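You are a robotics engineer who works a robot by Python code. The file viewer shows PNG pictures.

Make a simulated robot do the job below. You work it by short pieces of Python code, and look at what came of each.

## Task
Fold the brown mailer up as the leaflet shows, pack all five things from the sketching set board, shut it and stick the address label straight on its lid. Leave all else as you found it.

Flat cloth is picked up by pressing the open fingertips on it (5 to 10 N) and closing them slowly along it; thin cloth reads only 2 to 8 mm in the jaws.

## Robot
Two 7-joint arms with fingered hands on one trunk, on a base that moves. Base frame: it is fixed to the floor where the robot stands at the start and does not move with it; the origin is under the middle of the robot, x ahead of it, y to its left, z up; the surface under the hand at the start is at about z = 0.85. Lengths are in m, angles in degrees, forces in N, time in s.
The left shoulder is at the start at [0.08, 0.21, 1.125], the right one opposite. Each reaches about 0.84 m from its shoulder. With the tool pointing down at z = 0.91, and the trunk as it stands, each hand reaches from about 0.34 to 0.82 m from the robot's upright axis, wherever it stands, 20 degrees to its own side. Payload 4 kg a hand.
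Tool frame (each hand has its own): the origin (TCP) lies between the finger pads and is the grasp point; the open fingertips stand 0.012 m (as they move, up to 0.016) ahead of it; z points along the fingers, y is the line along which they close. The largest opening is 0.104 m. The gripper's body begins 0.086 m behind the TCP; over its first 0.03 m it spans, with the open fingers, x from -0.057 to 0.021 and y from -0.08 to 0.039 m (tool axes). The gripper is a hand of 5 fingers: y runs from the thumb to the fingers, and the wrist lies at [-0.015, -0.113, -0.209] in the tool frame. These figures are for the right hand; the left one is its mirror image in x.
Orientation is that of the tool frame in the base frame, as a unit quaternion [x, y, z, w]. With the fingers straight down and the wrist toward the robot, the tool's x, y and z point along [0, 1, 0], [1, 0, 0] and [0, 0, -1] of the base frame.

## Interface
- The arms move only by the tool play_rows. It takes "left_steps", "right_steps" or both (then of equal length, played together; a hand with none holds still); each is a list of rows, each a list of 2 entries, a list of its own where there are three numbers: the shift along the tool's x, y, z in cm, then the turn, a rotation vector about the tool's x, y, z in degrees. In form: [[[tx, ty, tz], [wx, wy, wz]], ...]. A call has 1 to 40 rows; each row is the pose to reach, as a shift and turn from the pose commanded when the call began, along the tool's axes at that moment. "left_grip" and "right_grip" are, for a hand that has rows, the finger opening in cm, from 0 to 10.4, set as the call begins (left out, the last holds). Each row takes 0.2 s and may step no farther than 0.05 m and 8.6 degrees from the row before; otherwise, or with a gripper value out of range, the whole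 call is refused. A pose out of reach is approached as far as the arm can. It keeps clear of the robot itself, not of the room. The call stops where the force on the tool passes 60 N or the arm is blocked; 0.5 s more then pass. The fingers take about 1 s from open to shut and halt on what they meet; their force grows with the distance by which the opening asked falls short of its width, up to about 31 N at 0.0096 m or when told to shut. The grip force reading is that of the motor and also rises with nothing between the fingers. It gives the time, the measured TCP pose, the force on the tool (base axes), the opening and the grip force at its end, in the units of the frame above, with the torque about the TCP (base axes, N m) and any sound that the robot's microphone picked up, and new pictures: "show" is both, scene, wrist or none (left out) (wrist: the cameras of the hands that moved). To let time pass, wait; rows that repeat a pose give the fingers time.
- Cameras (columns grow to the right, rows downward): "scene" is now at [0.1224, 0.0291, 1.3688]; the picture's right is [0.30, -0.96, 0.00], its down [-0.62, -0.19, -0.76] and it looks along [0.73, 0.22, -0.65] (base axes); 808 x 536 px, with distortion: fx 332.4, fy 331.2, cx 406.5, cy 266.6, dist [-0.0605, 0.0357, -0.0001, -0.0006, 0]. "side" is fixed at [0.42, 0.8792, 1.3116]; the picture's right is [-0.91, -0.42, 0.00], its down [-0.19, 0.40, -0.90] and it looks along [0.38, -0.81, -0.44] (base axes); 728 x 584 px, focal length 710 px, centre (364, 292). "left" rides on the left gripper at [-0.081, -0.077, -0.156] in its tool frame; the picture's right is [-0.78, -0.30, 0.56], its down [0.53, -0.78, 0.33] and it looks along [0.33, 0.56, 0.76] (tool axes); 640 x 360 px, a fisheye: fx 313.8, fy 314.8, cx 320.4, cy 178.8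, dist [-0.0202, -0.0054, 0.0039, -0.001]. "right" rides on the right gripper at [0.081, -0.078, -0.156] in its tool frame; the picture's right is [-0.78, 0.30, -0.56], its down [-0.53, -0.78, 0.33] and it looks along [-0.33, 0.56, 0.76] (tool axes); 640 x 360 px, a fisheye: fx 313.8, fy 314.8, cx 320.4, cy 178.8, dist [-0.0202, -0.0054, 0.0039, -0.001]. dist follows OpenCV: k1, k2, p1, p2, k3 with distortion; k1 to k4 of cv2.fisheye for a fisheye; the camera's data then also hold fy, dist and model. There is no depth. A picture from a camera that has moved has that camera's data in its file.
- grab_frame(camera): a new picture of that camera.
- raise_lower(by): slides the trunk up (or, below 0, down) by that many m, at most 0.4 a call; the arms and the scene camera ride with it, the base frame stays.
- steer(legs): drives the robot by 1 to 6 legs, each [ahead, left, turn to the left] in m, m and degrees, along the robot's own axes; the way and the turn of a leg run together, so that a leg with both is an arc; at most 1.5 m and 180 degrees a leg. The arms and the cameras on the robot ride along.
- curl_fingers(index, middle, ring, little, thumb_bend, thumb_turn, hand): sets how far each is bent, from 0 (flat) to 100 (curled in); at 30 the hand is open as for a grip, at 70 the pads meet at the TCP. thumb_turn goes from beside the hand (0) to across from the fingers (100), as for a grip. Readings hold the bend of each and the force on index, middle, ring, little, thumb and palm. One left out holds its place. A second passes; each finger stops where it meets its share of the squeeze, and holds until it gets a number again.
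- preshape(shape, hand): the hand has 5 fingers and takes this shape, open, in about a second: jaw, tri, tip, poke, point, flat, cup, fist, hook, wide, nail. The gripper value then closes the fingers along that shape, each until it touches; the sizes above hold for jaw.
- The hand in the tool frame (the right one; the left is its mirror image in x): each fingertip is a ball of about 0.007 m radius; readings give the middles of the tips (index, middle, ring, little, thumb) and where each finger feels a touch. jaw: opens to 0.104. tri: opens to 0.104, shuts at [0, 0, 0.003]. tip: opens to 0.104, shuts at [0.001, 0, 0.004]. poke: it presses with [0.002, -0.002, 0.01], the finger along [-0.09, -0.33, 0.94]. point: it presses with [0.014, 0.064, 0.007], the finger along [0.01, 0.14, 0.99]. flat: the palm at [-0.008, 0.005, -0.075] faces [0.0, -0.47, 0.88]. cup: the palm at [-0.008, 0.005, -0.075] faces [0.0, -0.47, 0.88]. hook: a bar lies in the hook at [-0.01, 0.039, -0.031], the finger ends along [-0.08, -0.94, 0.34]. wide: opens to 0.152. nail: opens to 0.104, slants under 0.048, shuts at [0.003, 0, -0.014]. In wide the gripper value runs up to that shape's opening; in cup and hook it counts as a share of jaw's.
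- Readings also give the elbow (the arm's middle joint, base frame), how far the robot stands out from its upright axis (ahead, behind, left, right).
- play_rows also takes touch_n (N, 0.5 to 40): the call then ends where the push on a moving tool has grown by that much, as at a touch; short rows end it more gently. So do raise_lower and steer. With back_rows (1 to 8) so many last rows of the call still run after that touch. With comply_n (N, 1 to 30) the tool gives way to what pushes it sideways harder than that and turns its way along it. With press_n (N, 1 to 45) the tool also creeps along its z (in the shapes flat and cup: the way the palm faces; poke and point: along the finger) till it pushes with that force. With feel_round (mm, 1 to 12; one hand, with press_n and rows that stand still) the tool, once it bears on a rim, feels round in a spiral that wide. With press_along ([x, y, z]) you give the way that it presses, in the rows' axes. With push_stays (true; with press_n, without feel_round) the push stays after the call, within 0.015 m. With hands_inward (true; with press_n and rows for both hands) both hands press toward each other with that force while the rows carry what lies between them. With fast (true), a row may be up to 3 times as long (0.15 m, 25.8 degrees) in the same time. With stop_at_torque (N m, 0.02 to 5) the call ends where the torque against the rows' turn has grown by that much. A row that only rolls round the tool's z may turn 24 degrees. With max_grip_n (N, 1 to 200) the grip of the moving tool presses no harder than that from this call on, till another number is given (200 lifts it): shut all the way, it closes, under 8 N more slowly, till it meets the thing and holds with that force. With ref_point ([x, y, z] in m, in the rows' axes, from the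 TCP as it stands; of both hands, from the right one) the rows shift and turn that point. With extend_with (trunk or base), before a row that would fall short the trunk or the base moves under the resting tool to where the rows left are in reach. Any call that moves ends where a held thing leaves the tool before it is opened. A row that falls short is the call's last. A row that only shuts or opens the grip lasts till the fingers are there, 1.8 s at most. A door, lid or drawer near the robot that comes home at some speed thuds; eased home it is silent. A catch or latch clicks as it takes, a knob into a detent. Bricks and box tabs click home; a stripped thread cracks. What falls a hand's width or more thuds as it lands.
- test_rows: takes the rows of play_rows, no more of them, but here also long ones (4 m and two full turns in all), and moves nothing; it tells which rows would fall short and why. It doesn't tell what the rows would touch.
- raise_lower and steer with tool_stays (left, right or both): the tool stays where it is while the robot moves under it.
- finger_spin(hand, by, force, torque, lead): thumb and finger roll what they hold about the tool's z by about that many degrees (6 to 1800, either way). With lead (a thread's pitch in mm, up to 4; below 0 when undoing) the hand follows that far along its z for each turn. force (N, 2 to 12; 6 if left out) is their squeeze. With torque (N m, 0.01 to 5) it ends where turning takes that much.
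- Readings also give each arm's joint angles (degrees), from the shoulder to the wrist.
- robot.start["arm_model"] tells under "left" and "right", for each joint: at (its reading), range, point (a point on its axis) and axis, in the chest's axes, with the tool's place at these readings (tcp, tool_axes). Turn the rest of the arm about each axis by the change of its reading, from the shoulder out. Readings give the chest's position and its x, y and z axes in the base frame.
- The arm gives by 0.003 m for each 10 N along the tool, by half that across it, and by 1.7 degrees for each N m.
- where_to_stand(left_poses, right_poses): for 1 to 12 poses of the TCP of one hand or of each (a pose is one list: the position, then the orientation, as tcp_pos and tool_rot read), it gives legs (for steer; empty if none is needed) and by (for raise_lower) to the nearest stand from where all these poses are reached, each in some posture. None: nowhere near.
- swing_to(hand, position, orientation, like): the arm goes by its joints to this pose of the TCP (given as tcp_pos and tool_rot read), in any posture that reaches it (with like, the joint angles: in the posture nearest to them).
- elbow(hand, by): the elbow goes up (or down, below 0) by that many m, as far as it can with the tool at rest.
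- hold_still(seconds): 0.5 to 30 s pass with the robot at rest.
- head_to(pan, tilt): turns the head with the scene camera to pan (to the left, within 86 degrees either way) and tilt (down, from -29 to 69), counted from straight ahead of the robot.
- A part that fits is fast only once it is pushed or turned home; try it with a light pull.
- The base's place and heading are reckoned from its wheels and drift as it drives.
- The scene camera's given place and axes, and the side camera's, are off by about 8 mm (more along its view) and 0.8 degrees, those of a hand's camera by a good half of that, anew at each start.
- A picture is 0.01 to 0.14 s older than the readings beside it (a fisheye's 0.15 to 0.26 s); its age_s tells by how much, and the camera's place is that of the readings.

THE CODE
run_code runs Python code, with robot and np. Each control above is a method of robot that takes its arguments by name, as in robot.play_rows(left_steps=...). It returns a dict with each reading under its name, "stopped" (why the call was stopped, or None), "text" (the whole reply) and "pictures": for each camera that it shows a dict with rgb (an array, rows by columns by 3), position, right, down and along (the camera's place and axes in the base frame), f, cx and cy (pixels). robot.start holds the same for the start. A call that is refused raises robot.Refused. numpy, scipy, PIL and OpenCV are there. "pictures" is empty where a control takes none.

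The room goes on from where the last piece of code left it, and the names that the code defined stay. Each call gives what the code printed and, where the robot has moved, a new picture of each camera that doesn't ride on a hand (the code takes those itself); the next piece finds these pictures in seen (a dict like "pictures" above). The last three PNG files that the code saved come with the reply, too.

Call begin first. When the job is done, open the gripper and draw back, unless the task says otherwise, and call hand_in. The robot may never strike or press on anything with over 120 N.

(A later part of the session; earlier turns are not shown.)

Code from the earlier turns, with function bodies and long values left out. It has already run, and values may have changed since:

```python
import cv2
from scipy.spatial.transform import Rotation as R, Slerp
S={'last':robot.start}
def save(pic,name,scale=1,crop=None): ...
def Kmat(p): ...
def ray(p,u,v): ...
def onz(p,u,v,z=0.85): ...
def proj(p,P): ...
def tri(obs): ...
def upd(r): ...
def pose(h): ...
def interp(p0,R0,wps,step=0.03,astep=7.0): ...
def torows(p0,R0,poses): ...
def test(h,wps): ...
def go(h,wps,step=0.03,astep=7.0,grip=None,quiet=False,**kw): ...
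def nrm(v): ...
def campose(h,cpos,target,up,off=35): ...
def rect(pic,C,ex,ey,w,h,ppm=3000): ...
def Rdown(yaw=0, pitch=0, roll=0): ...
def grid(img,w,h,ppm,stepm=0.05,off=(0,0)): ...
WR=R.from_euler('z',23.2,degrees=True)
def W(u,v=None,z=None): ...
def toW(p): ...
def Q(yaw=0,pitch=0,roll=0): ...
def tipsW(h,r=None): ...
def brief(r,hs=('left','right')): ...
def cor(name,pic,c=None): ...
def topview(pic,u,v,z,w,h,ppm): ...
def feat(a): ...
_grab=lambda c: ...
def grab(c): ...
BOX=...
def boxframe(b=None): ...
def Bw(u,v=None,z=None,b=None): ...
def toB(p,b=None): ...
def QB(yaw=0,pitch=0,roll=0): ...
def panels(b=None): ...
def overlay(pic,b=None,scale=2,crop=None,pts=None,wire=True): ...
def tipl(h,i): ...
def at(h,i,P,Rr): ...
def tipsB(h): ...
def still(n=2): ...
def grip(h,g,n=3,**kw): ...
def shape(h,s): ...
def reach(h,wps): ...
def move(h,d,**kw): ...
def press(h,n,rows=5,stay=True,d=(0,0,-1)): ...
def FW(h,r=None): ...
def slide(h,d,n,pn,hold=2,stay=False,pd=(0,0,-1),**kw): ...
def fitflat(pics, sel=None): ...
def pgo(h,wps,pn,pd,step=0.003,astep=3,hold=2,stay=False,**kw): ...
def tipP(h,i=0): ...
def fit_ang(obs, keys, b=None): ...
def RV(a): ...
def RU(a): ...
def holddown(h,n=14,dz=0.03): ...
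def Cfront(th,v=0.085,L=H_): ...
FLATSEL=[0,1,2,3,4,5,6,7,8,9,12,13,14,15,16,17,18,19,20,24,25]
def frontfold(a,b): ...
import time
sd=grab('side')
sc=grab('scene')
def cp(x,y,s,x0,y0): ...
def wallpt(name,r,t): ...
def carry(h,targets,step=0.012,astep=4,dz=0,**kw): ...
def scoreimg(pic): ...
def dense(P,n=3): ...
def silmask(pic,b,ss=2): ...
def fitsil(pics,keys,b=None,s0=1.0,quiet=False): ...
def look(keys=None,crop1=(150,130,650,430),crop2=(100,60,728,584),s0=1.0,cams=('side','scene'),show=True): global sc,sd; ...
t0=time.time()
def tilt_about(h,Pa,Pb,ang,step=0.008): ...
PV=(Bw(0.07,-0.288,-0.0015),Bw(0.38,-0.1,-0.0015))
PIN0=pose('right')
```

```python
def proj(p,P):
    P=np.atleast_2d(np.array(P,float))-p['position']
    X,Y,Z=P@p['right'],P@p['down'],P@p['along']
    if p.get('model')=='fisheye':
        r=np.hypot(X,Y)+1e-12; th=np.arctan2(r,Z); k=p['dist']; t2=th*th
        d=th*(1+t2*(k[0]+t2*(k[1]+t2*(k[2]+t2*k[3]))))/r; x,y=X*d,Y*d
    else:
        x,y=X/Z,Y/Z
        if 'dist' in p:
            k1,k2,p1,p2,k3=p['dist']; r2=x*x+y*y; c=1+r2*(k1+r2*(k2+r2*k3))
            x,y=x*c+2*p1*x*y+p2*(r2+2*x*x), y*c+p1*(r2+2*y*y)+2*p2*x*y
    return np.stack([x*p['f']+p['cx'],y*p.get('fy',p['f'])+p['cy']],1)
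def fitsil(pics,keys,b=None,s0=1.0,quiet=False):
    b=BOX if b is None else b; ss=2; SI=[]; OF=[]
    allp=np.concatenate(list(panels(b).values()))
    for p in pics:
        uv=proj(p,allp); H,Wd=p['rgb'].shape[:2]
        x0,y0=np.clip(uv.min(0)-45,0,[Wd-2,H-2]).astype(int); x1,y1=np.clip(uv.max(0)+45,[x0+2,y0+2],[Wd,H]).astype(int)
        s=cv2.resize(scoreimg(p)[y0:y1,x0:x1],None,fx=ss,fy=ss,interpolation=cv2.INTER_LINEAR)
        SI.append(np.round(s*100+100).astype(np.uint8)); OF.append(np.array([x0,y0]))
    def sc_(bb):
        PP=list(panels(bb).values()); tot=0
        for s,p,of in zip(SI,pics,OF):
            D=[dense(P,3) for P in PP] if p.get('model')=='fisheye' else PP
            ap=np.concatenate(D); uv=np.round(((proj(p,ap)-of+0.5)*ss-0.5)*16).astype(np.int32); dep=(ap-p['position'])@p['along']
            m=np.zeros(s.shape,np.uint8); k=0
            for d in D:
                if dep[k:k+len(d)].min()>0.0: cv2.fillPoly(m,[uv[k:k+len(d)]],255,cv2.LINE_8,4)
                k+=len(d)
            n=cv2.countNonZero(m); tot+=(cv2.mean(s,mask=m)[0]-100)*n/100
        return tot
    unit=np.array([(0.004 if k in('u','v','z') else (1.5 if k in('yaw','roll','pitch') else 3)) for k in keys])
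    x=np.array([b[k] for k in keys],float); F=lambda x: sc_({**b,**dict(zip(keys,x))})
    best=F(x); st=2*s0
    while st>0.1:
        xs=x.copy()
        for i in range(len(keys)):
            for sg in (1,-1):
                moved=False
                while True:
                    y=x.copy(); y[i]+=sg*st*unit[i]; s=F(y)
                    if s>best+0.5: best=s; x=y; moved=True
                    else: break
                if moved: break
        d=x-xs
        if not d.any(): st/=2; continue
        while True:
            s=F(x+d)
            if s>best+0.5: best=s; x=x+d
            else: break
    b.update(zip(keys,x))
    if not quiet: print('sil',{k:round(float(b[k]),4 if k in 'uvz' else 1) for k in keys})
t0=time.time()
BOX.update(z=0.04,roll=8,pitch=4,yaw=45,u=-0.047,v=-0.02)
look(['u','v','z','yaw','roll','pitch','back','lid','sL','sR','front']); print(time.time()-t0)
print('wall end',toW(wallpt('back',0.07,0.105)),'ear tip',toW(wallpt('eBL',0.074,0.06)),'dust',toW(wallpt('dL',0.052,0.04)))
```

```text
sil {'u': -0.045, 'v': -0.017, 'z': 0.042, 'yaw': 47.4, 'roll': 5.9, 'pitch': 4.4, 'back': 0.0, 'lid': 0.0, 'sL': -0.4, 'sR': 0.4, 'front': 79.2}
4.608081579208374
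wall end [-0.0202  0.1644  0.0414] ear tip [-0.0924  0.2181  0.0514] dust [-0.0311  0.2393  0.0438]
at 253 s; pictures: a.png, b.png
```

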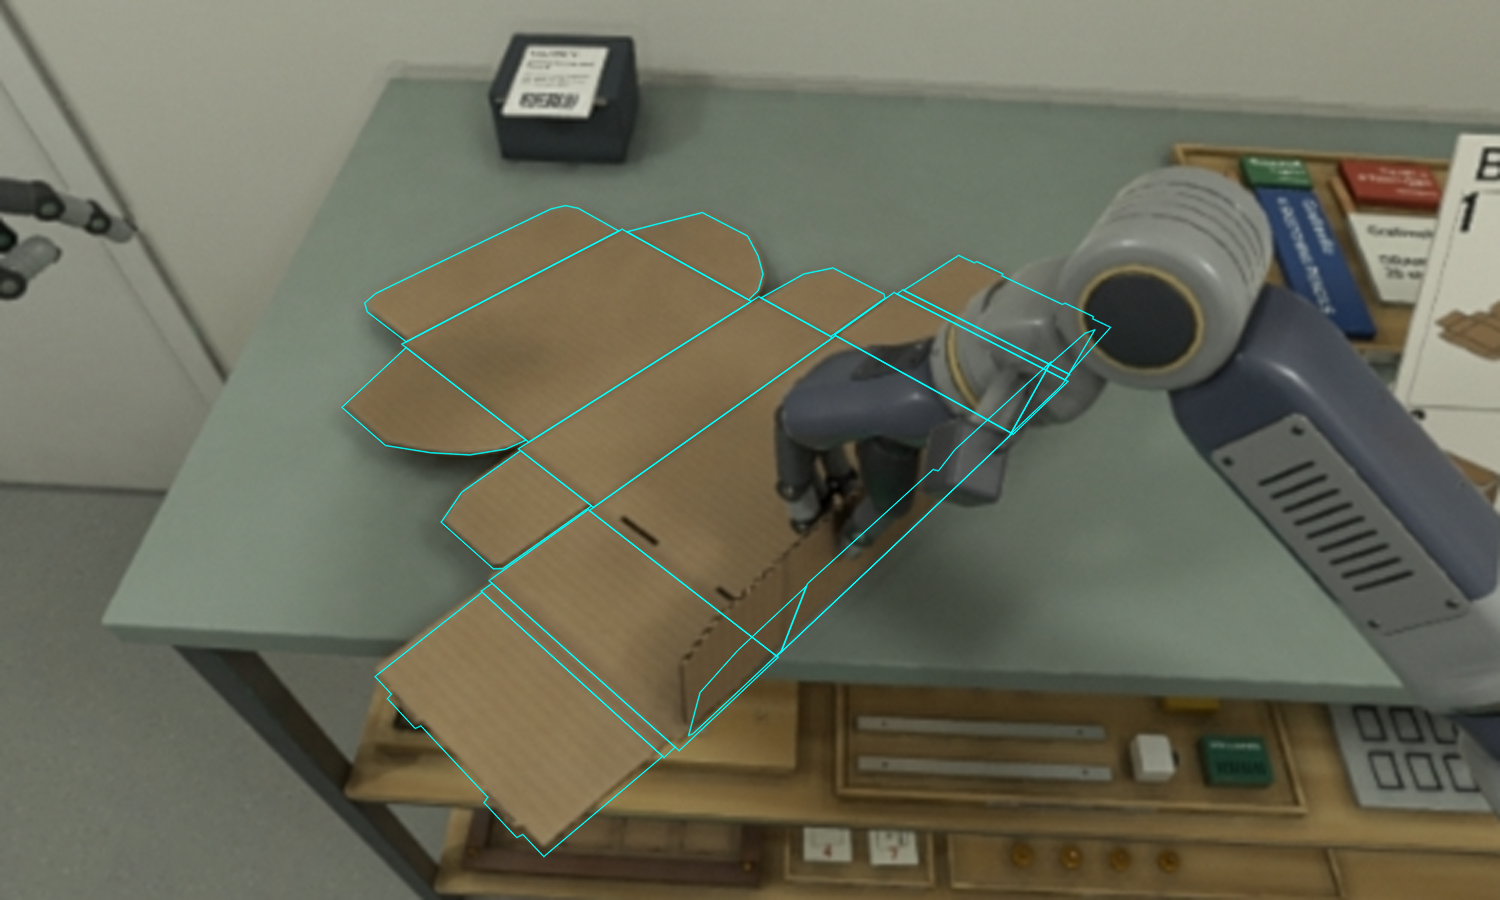

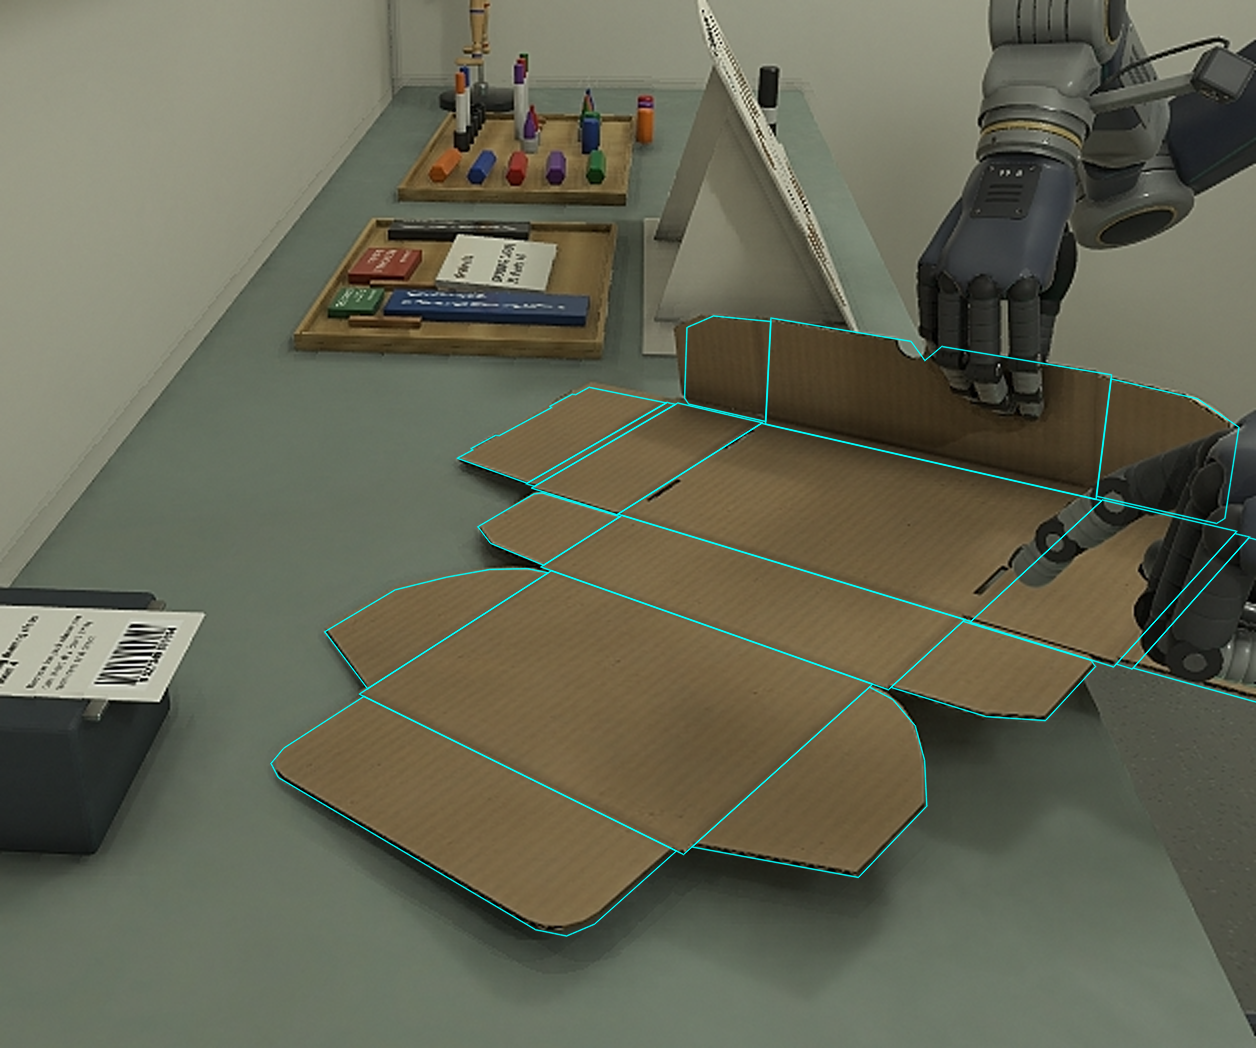

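```python
r=upd(robot.curl_fingers(index=16,hand='left')); r=upd(robot.hold_still(seconds=0.5)); print(r['left_bend'],r['left_fingertips'])
qb=QB(-106,18); dirf=nrm(qb.apply([0,1,0])*[1,1,0])
Pt=wallpt('back',0.072,0.103); Pt[2]=0.85+0.018
wp=[at('left',0,Pt-0.13*dirf+[0,0,0.10],qb),at('left',0,Pt-0.12*dirf,qb),at('left',0,Pt,qb)]
print(toW(wp[1][0]+qb.apply([0.015,-0.113,-0.209])))
if reach('left',wp):
    go('left',wp[:1],step=0.04); go('left',wp[1:2],step=0.015,touch_n=4); print(tipsW('left'))
    r=go('left',wp[2:],step=0.008,touch_n=3); print(tipsW('left')[0],toW(Pt))
look(None)
```

```text
[17.0, 100.0, 100.0, 100.0, 98.0, 87.0] [[-0.0089, 0.0777, -0.0072], [0.0087, -0.007, -0.0576], [0.0251, -0.0104, -0.0631], [0.0374, -0.0099, -0.0668], [-0.0185, 0.0298, -0.0269]]
[-0.1867  0.4873  0.151 ]
t=256.4 stop=None
 left: tcpW=[-0.1162  0.3393  0.0877] F=[ 0.3 -1.6  0.2] w=0.0365 ff=[0.0, 0.0, 0.1, 0.0, 0.1, 0.0] q=[89, 57, -78, 89, 106, -75, -66] elW=[-0.49  0.48  0.19]
t=260.8 stop=None
 left: tcpW=[-0.1095  0.3331 -0.0128] F=[ 1.  -0.1  0.5] w=0.0365 ff=[0.0, 0.1, 0.0, 0.0, 0.0, 0.1] q=[87, 48, -83, 78, 101, -71, -80] elW=[-0.49  0.45  0.16]
[[-0.0801  0.2671  0.018 ]
 [-0.1146  0.3585  0.0398]
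 [-0.1031  0.3712  0.044 ]
 [-0.0929  0.3781  0.0476]
 [-0.1149  0.3064  0.022 ]]
t=266.1 stop=None
 left: tcpW=[-0.0491  0.2318 -0.0135] F=[ 0.7  2.3 -1.3] w=0.0399 ff=[2.7, 0.0, 0.0, 0.1, 0.1, 0.0] q=[70, 46, -82, 79, 95, -58, -67] elW=[-0.43  0.44  0.15]
[-0.0185  0.1631  0.0218] [-0.0174  0.1645  0.018 ]
at 266 s; pictures: scene, side, a.png, b.png
```

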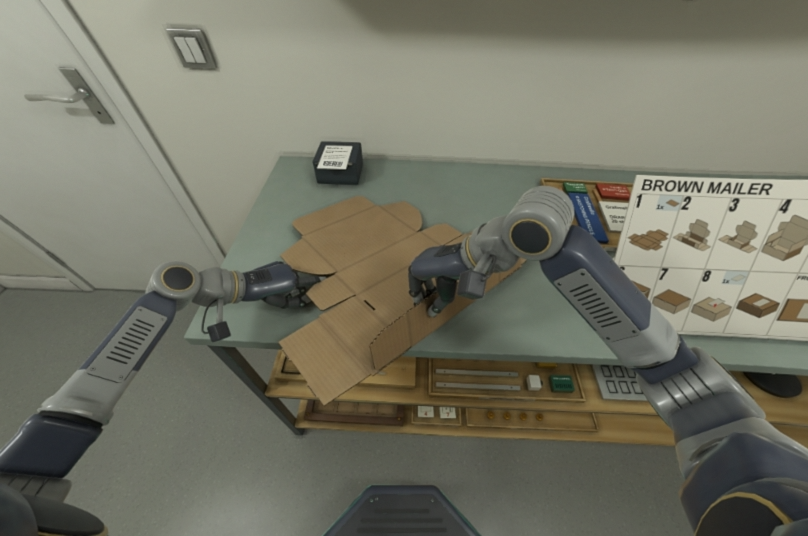

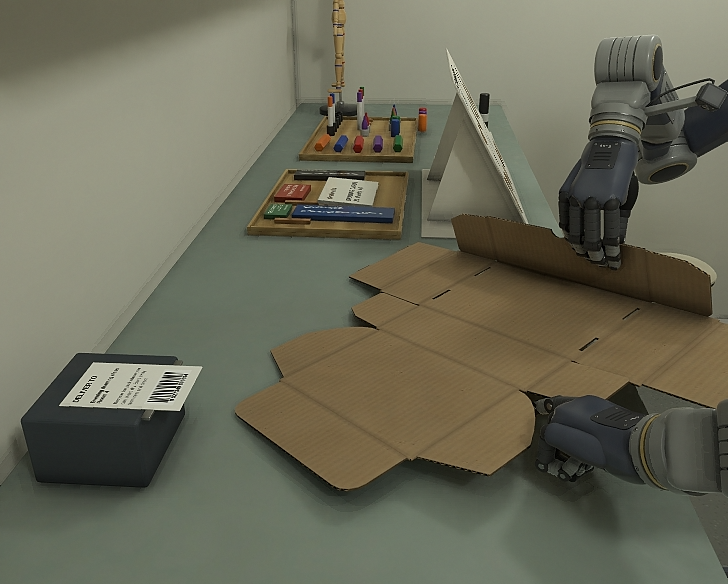

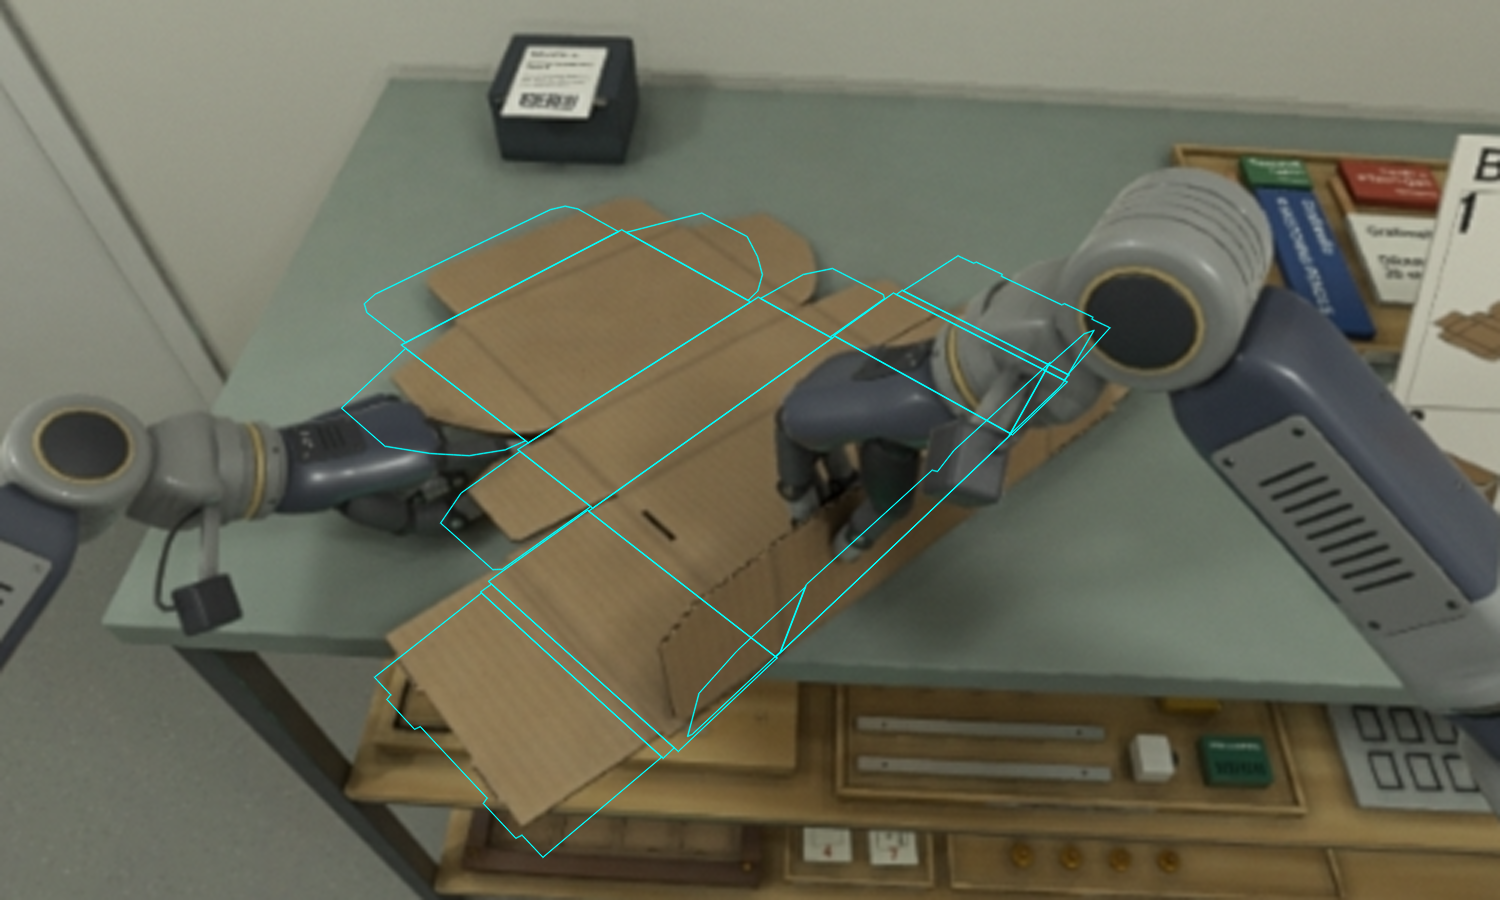

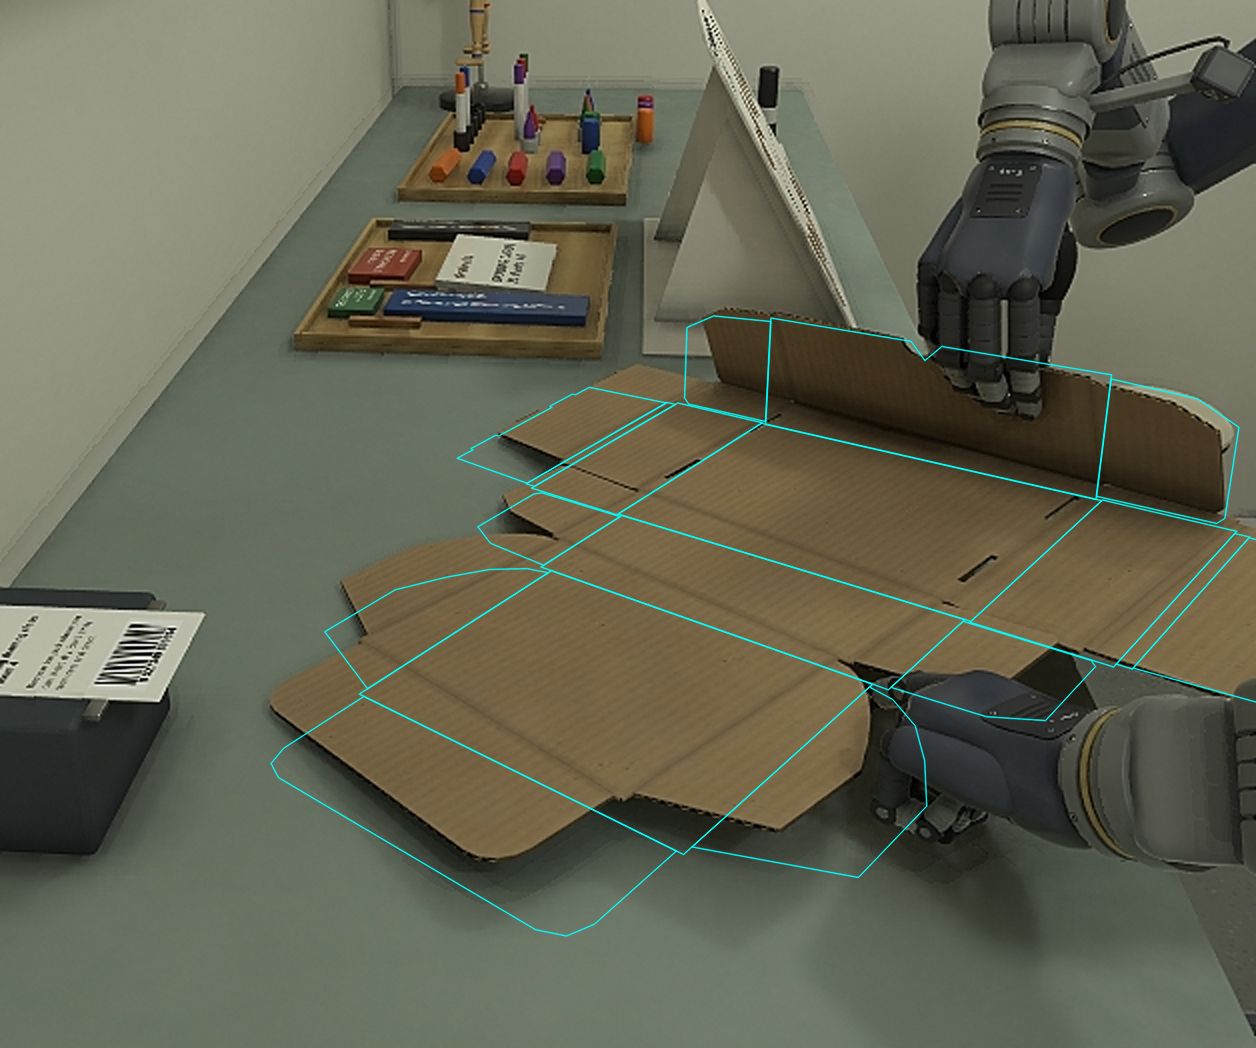

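```python
BOX.update(yaw=40,front=100,u=-0.05,v=-0.03)
look(['u','v','z','yaw','roll','pitch','back','lid','eBL','front'])
print(tipsB('left')); print(S['last'].get('left_touch'),S['last']['left_fingertips'][0])
save(grab('left'),'c',2)
```

```text
sil {'u': -0.0545, 'v': -0.0315, 'z': 0.045, 'yaw': 41.1, 'roll': 5.9, 'pitch': 4.4, 'back': 0.0, 'lid': 0.0, 'eBL': 6.0, 'front': 95.5}
[[ 0.1564  0.1211 -0.0239]
 [ 0.19    0.2172 -0.014 ]
 [ 0.2067  0.2198 -0.0088]
 [ 0.2186  0.2189 -0.0041]
 [ 0.157   0.1762 -0.0301]]
[[-0.0164, 0.0668, -0.0402], None, None, None, None] [-0.0094, 0.0819, -0.0102]
at 266 s; pictures: a.png, b.png, c.png
```

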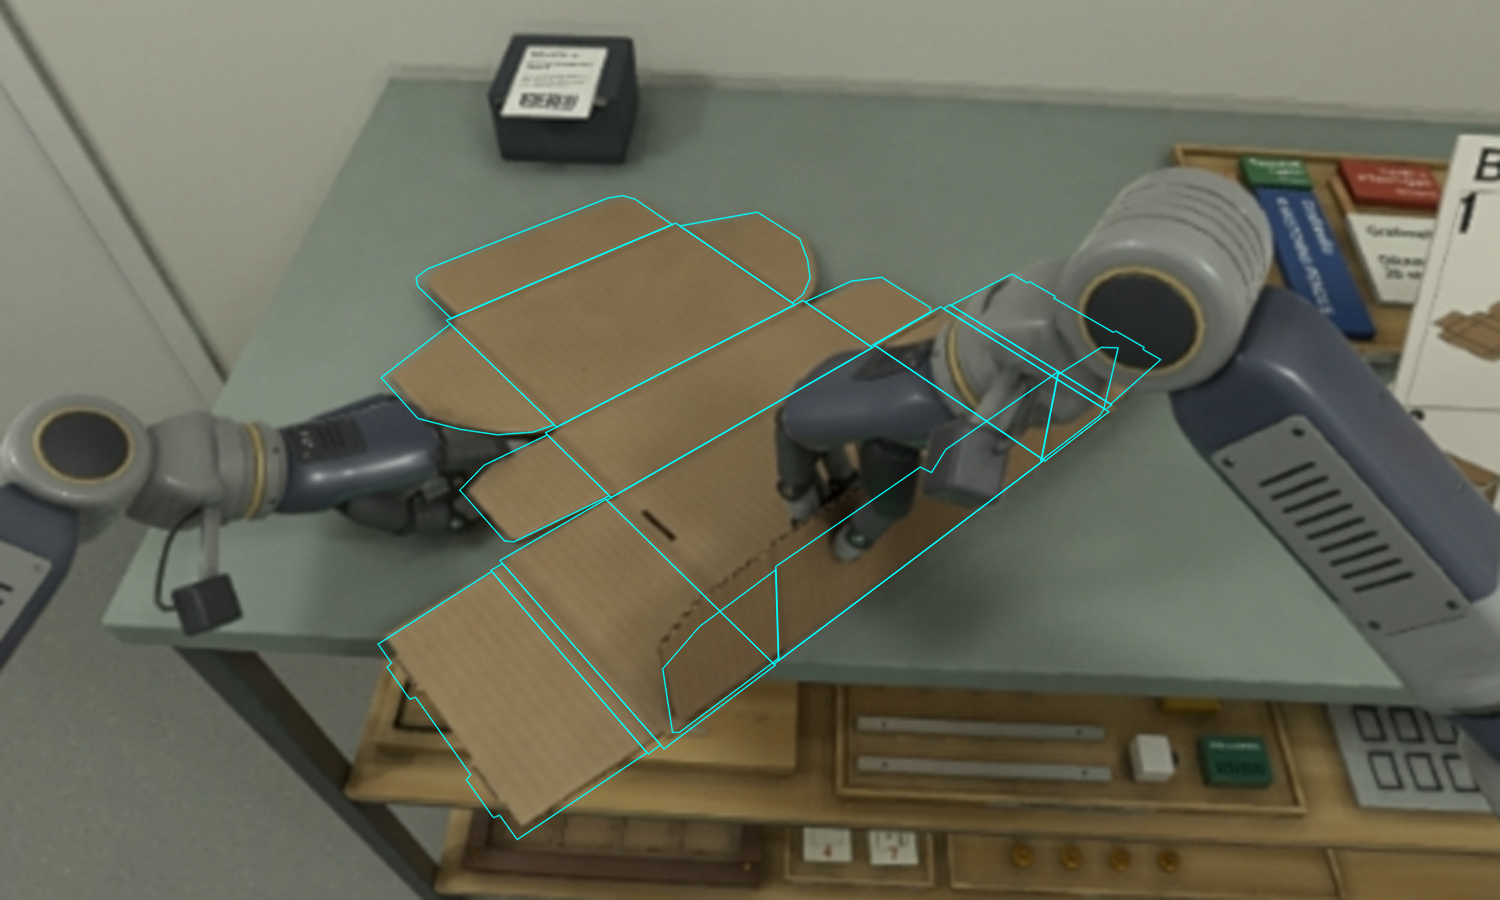

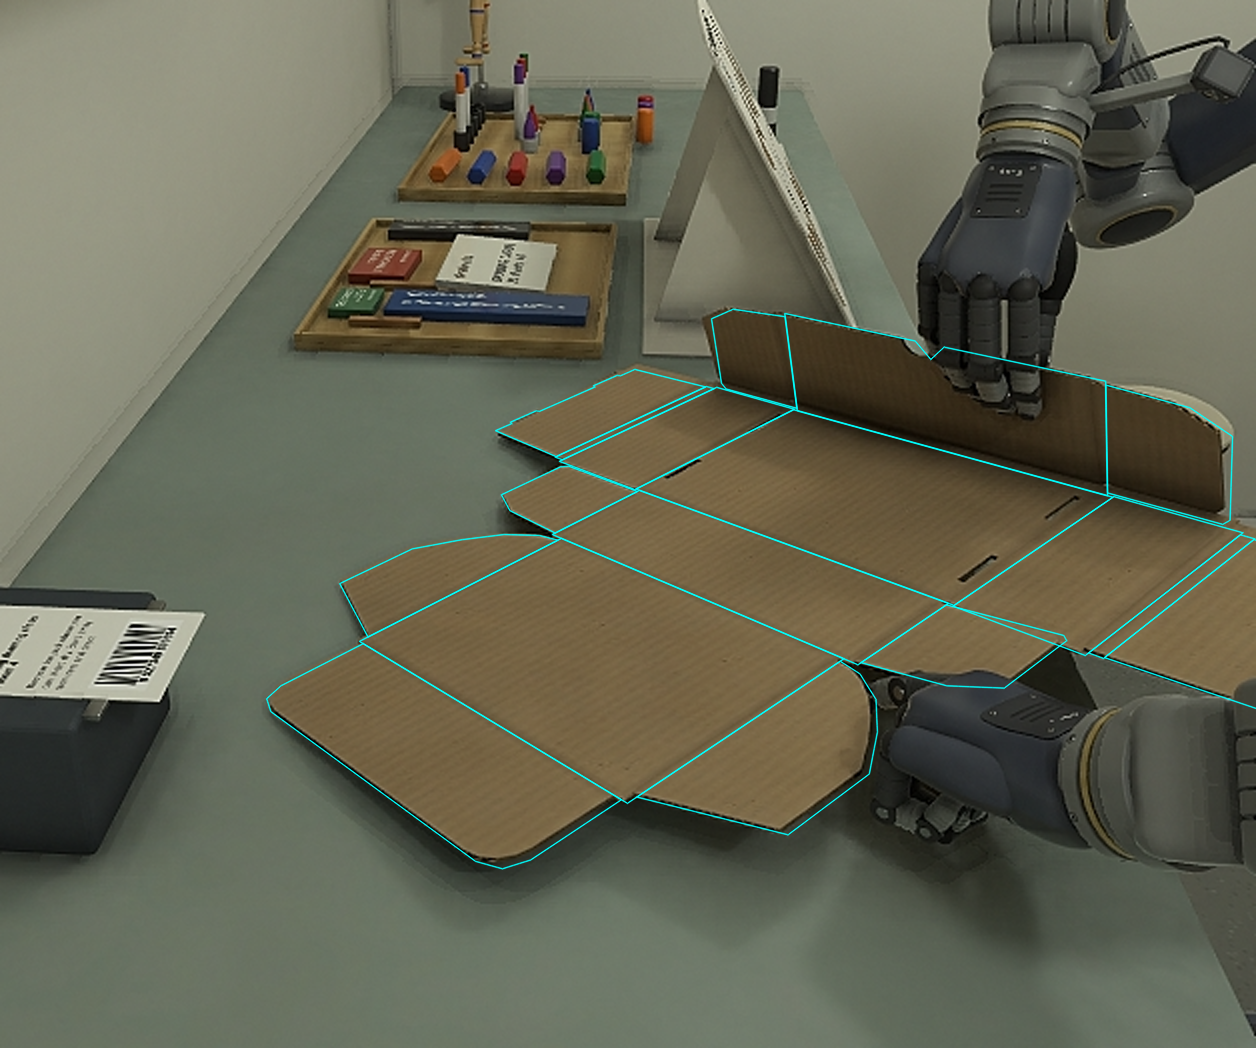

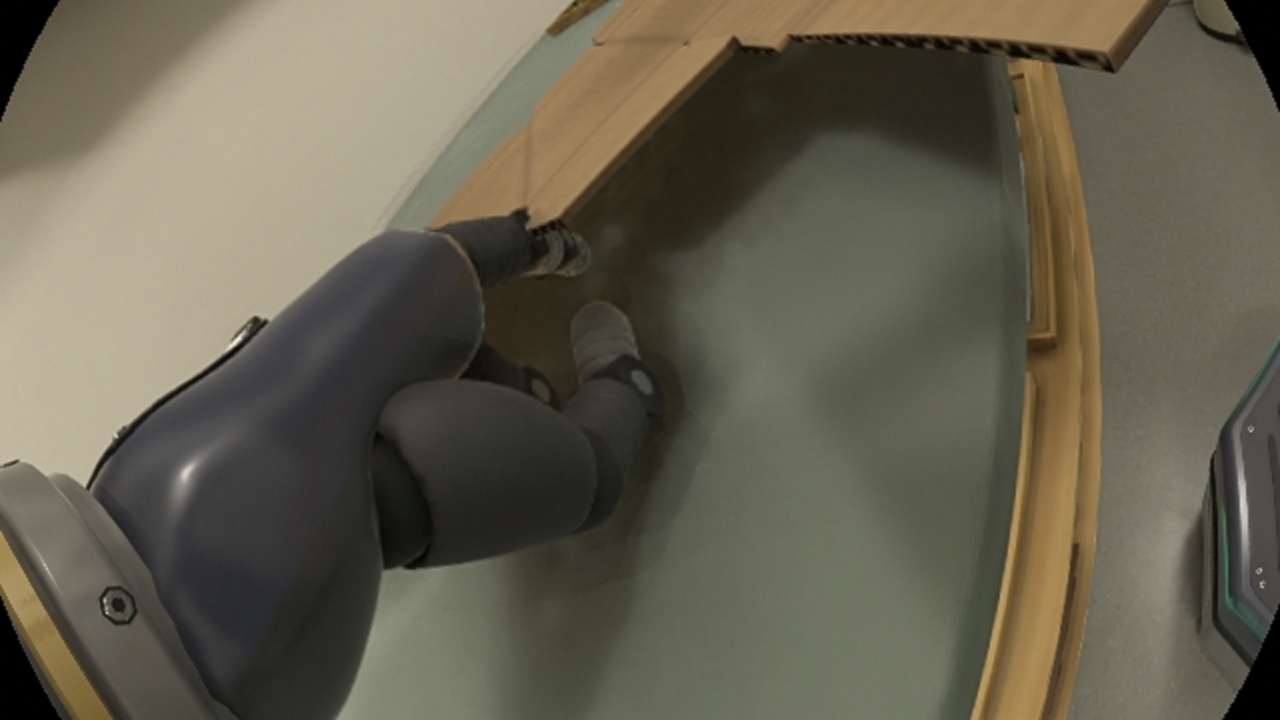

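```python
p,q=pose('left'); go('left',[(p-0.012*dirf,q)],step=0.008,quiet=True)
PV2=(wallpt('iR',0.075,0.07),wallpt('tuck',0.06,-0.105))
tilt_about('right',*PV2,5)
BOX.update(z=0.066,roll=10,pitch=7,yaw=45)
look(['u','v','z','yaw','roll','pitch','eBL','front','back'])
print('wall end',toW(wallpt('back',0.07,0.105)),'ear tip',toW(wallpt('eBL',0.074,0.06)),'dust',toW(wallpt('dL',0.052,0.04)))
print(tipsB('left')[0])
```

```text
t=269.1 stop=None
 right: tcpW=[-0.1359 -0.0267  0.1473] F=[-0.1 -0.5 -0.1] w=0.0 ff=[10.4, 3.9, 2.6, 0.0, 16.7, 0.0] q=[33, 58, -59, 102, 72, -90, 4] elW=[-0.29 -0.34  0.19]
sil {'u': -0.0435, 'v': -0.029, 'z': 0.066, 'yaw': 43.5, 'roll': 8.7, 'pitch': 7.2, 'eBL': 0.0, 'front': 82.0, 'back': 0.4}
wall end [-0.0055  0.1501  0.0634] ear tip [-0.0727  0.209   0.0781] dust [-0.0106  0.2256  0.0666]
[ 0.1597  0.1299 -0.0497]
at 269 s; pictures: scene, side, a.png, b.png
```

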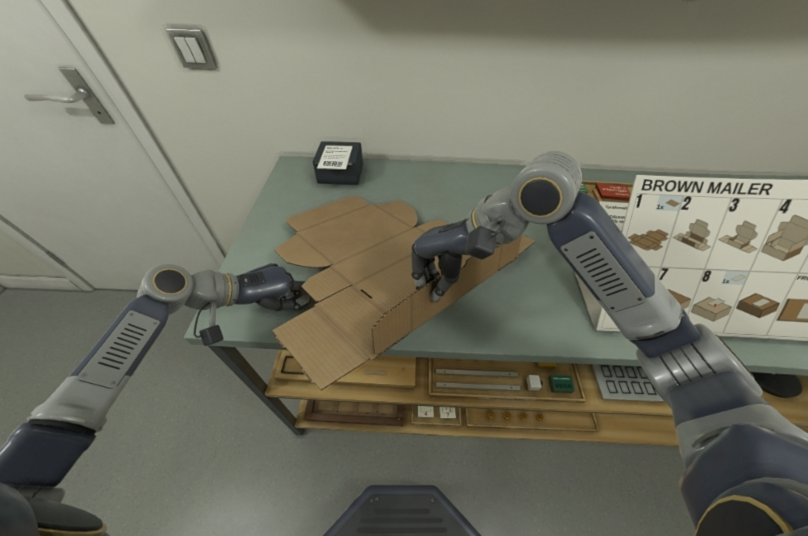

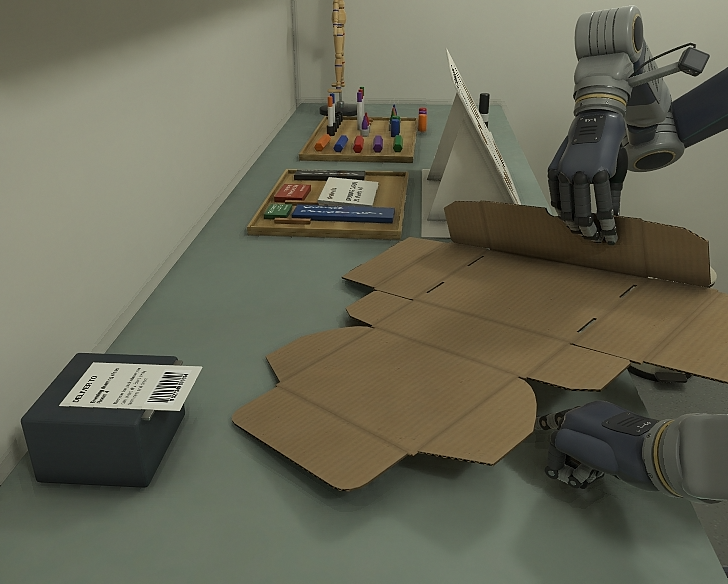

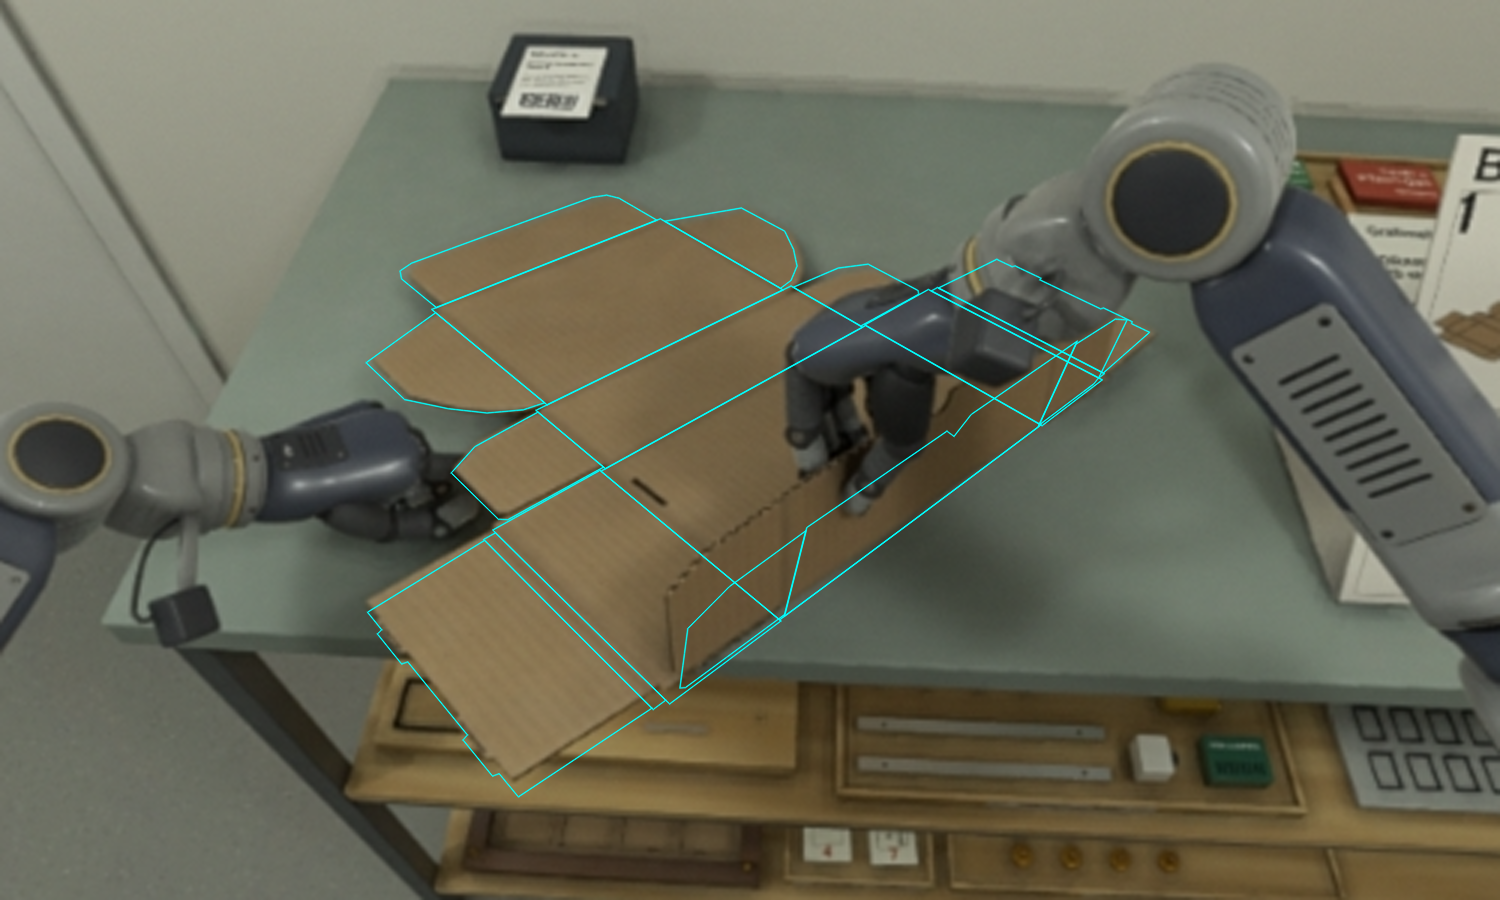

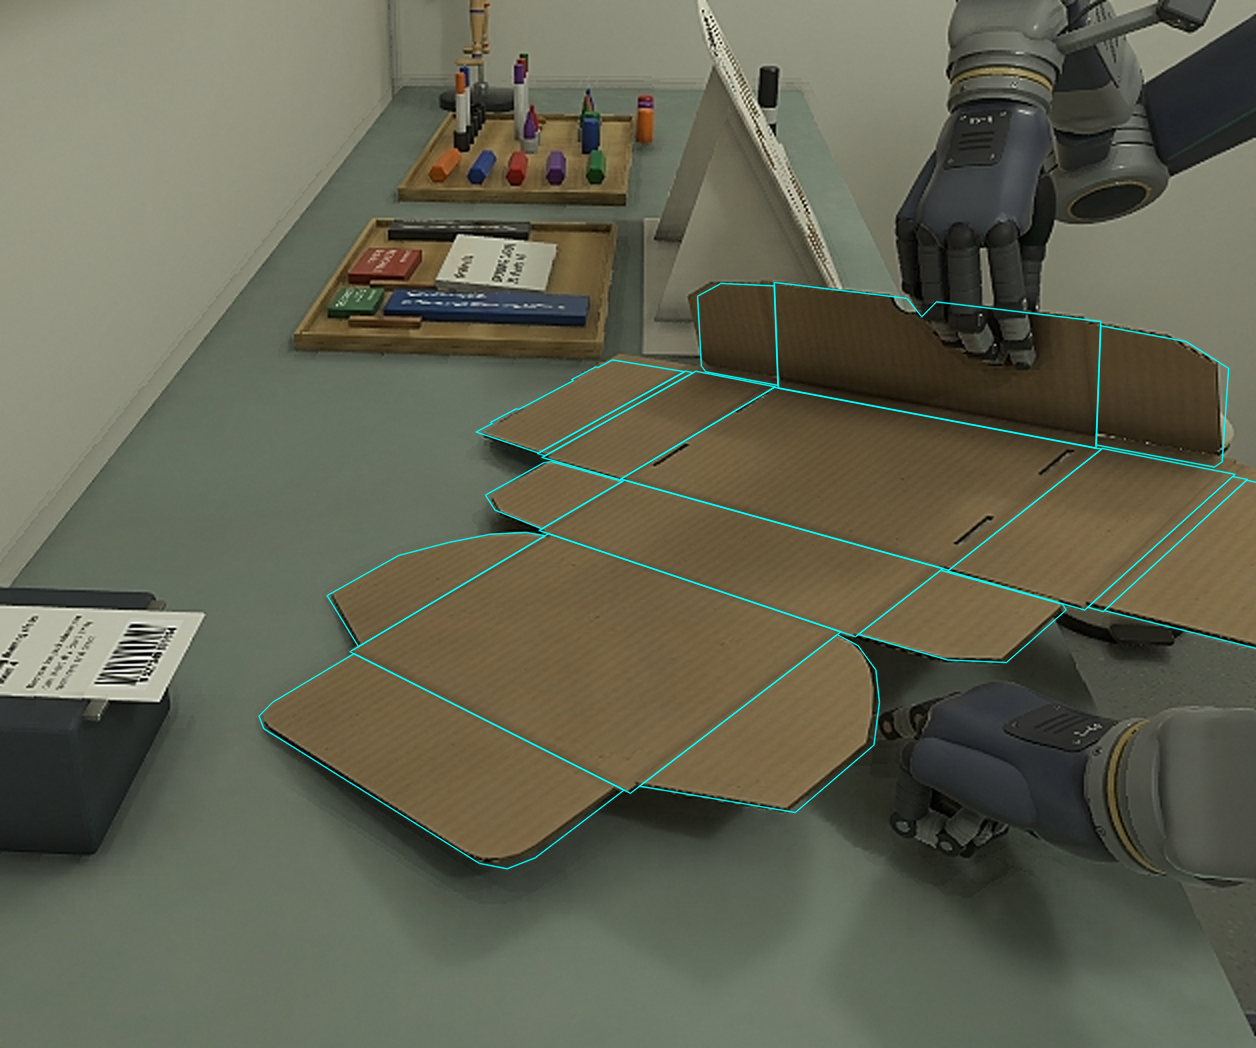

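```python
BF=dict(BOX); BF.update(u=-0.051,v=-0.028,z=0.0015,roll=0,pitch=0,yaw=43)
qb=Q(43-104,18)
go('left',[at('left',0,Bw(0.138,0.088,0.017,BF),qb)],step=0.008,touch_n=3); print(tipsW('left')[0])
p,q=PIN0
r=go('right',[(p+WR.apply([-0.012,-0.008,0.012]),q)],step=0.006,touch_n=5); brief(r,('left',))
BOX.update(BF); BOX.update(z=0.025,pitch=-10,roll=4)
look(['u','v','z','yaw','roll','pitch','eBL','front','back','lid'])
print(tipsB('left')[0])
```

```text
t=271.5 stop=None
 left: tcpW=[-0.0371  0.1961 -0.0105] F=[-0.3  0.9 -1.4] w=0.0373 ff=[0.0, 0.1, 0.1, 0.1, 0.1, 0.7] q=[64, 47, -82, 79, 94, -56, -65] elW=[-0.4   0.43  0.15]
[-0.0097  0.1286  0.0208]
t=275.3 stop=None
 right: tcpW=[-0.1668 -0.0273  0.0668] F=[1.  0.  0.6] w=0.0 ff=[16.5, 2.5, 0.0, 0.0, 18.7, 0.0] q=[46, 41, -79, 117, 46, -80, 0] elW=[-0.37 -0.35  0.13]
t=275.3 stop=None
 left: tcpW=[-0.0372  0.1961 -0.0107] F=[-0.5 -0.3 -0.5] w=0.0373 ff=[0.0, 0.1, 0.6, 0.1, 0.0, 0.8] q=[64, 47, -82, 79, 94, -56, -65] elW=[-0.4   0.43  0.15]
sil {'u': -0.0655, 'v': -0.033, 'z': 0.0385, 'yaw': 36.6, 'roll': 2.9, 'pitch': -10.4, 'eBL': 0.4, 'front': 115.8, 'back': 0.4, 'lid': 0.4}
[ 0.1354  0.0943 -0.0479]
at 275 s; pictures: scene, side, a.png, b.png
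```

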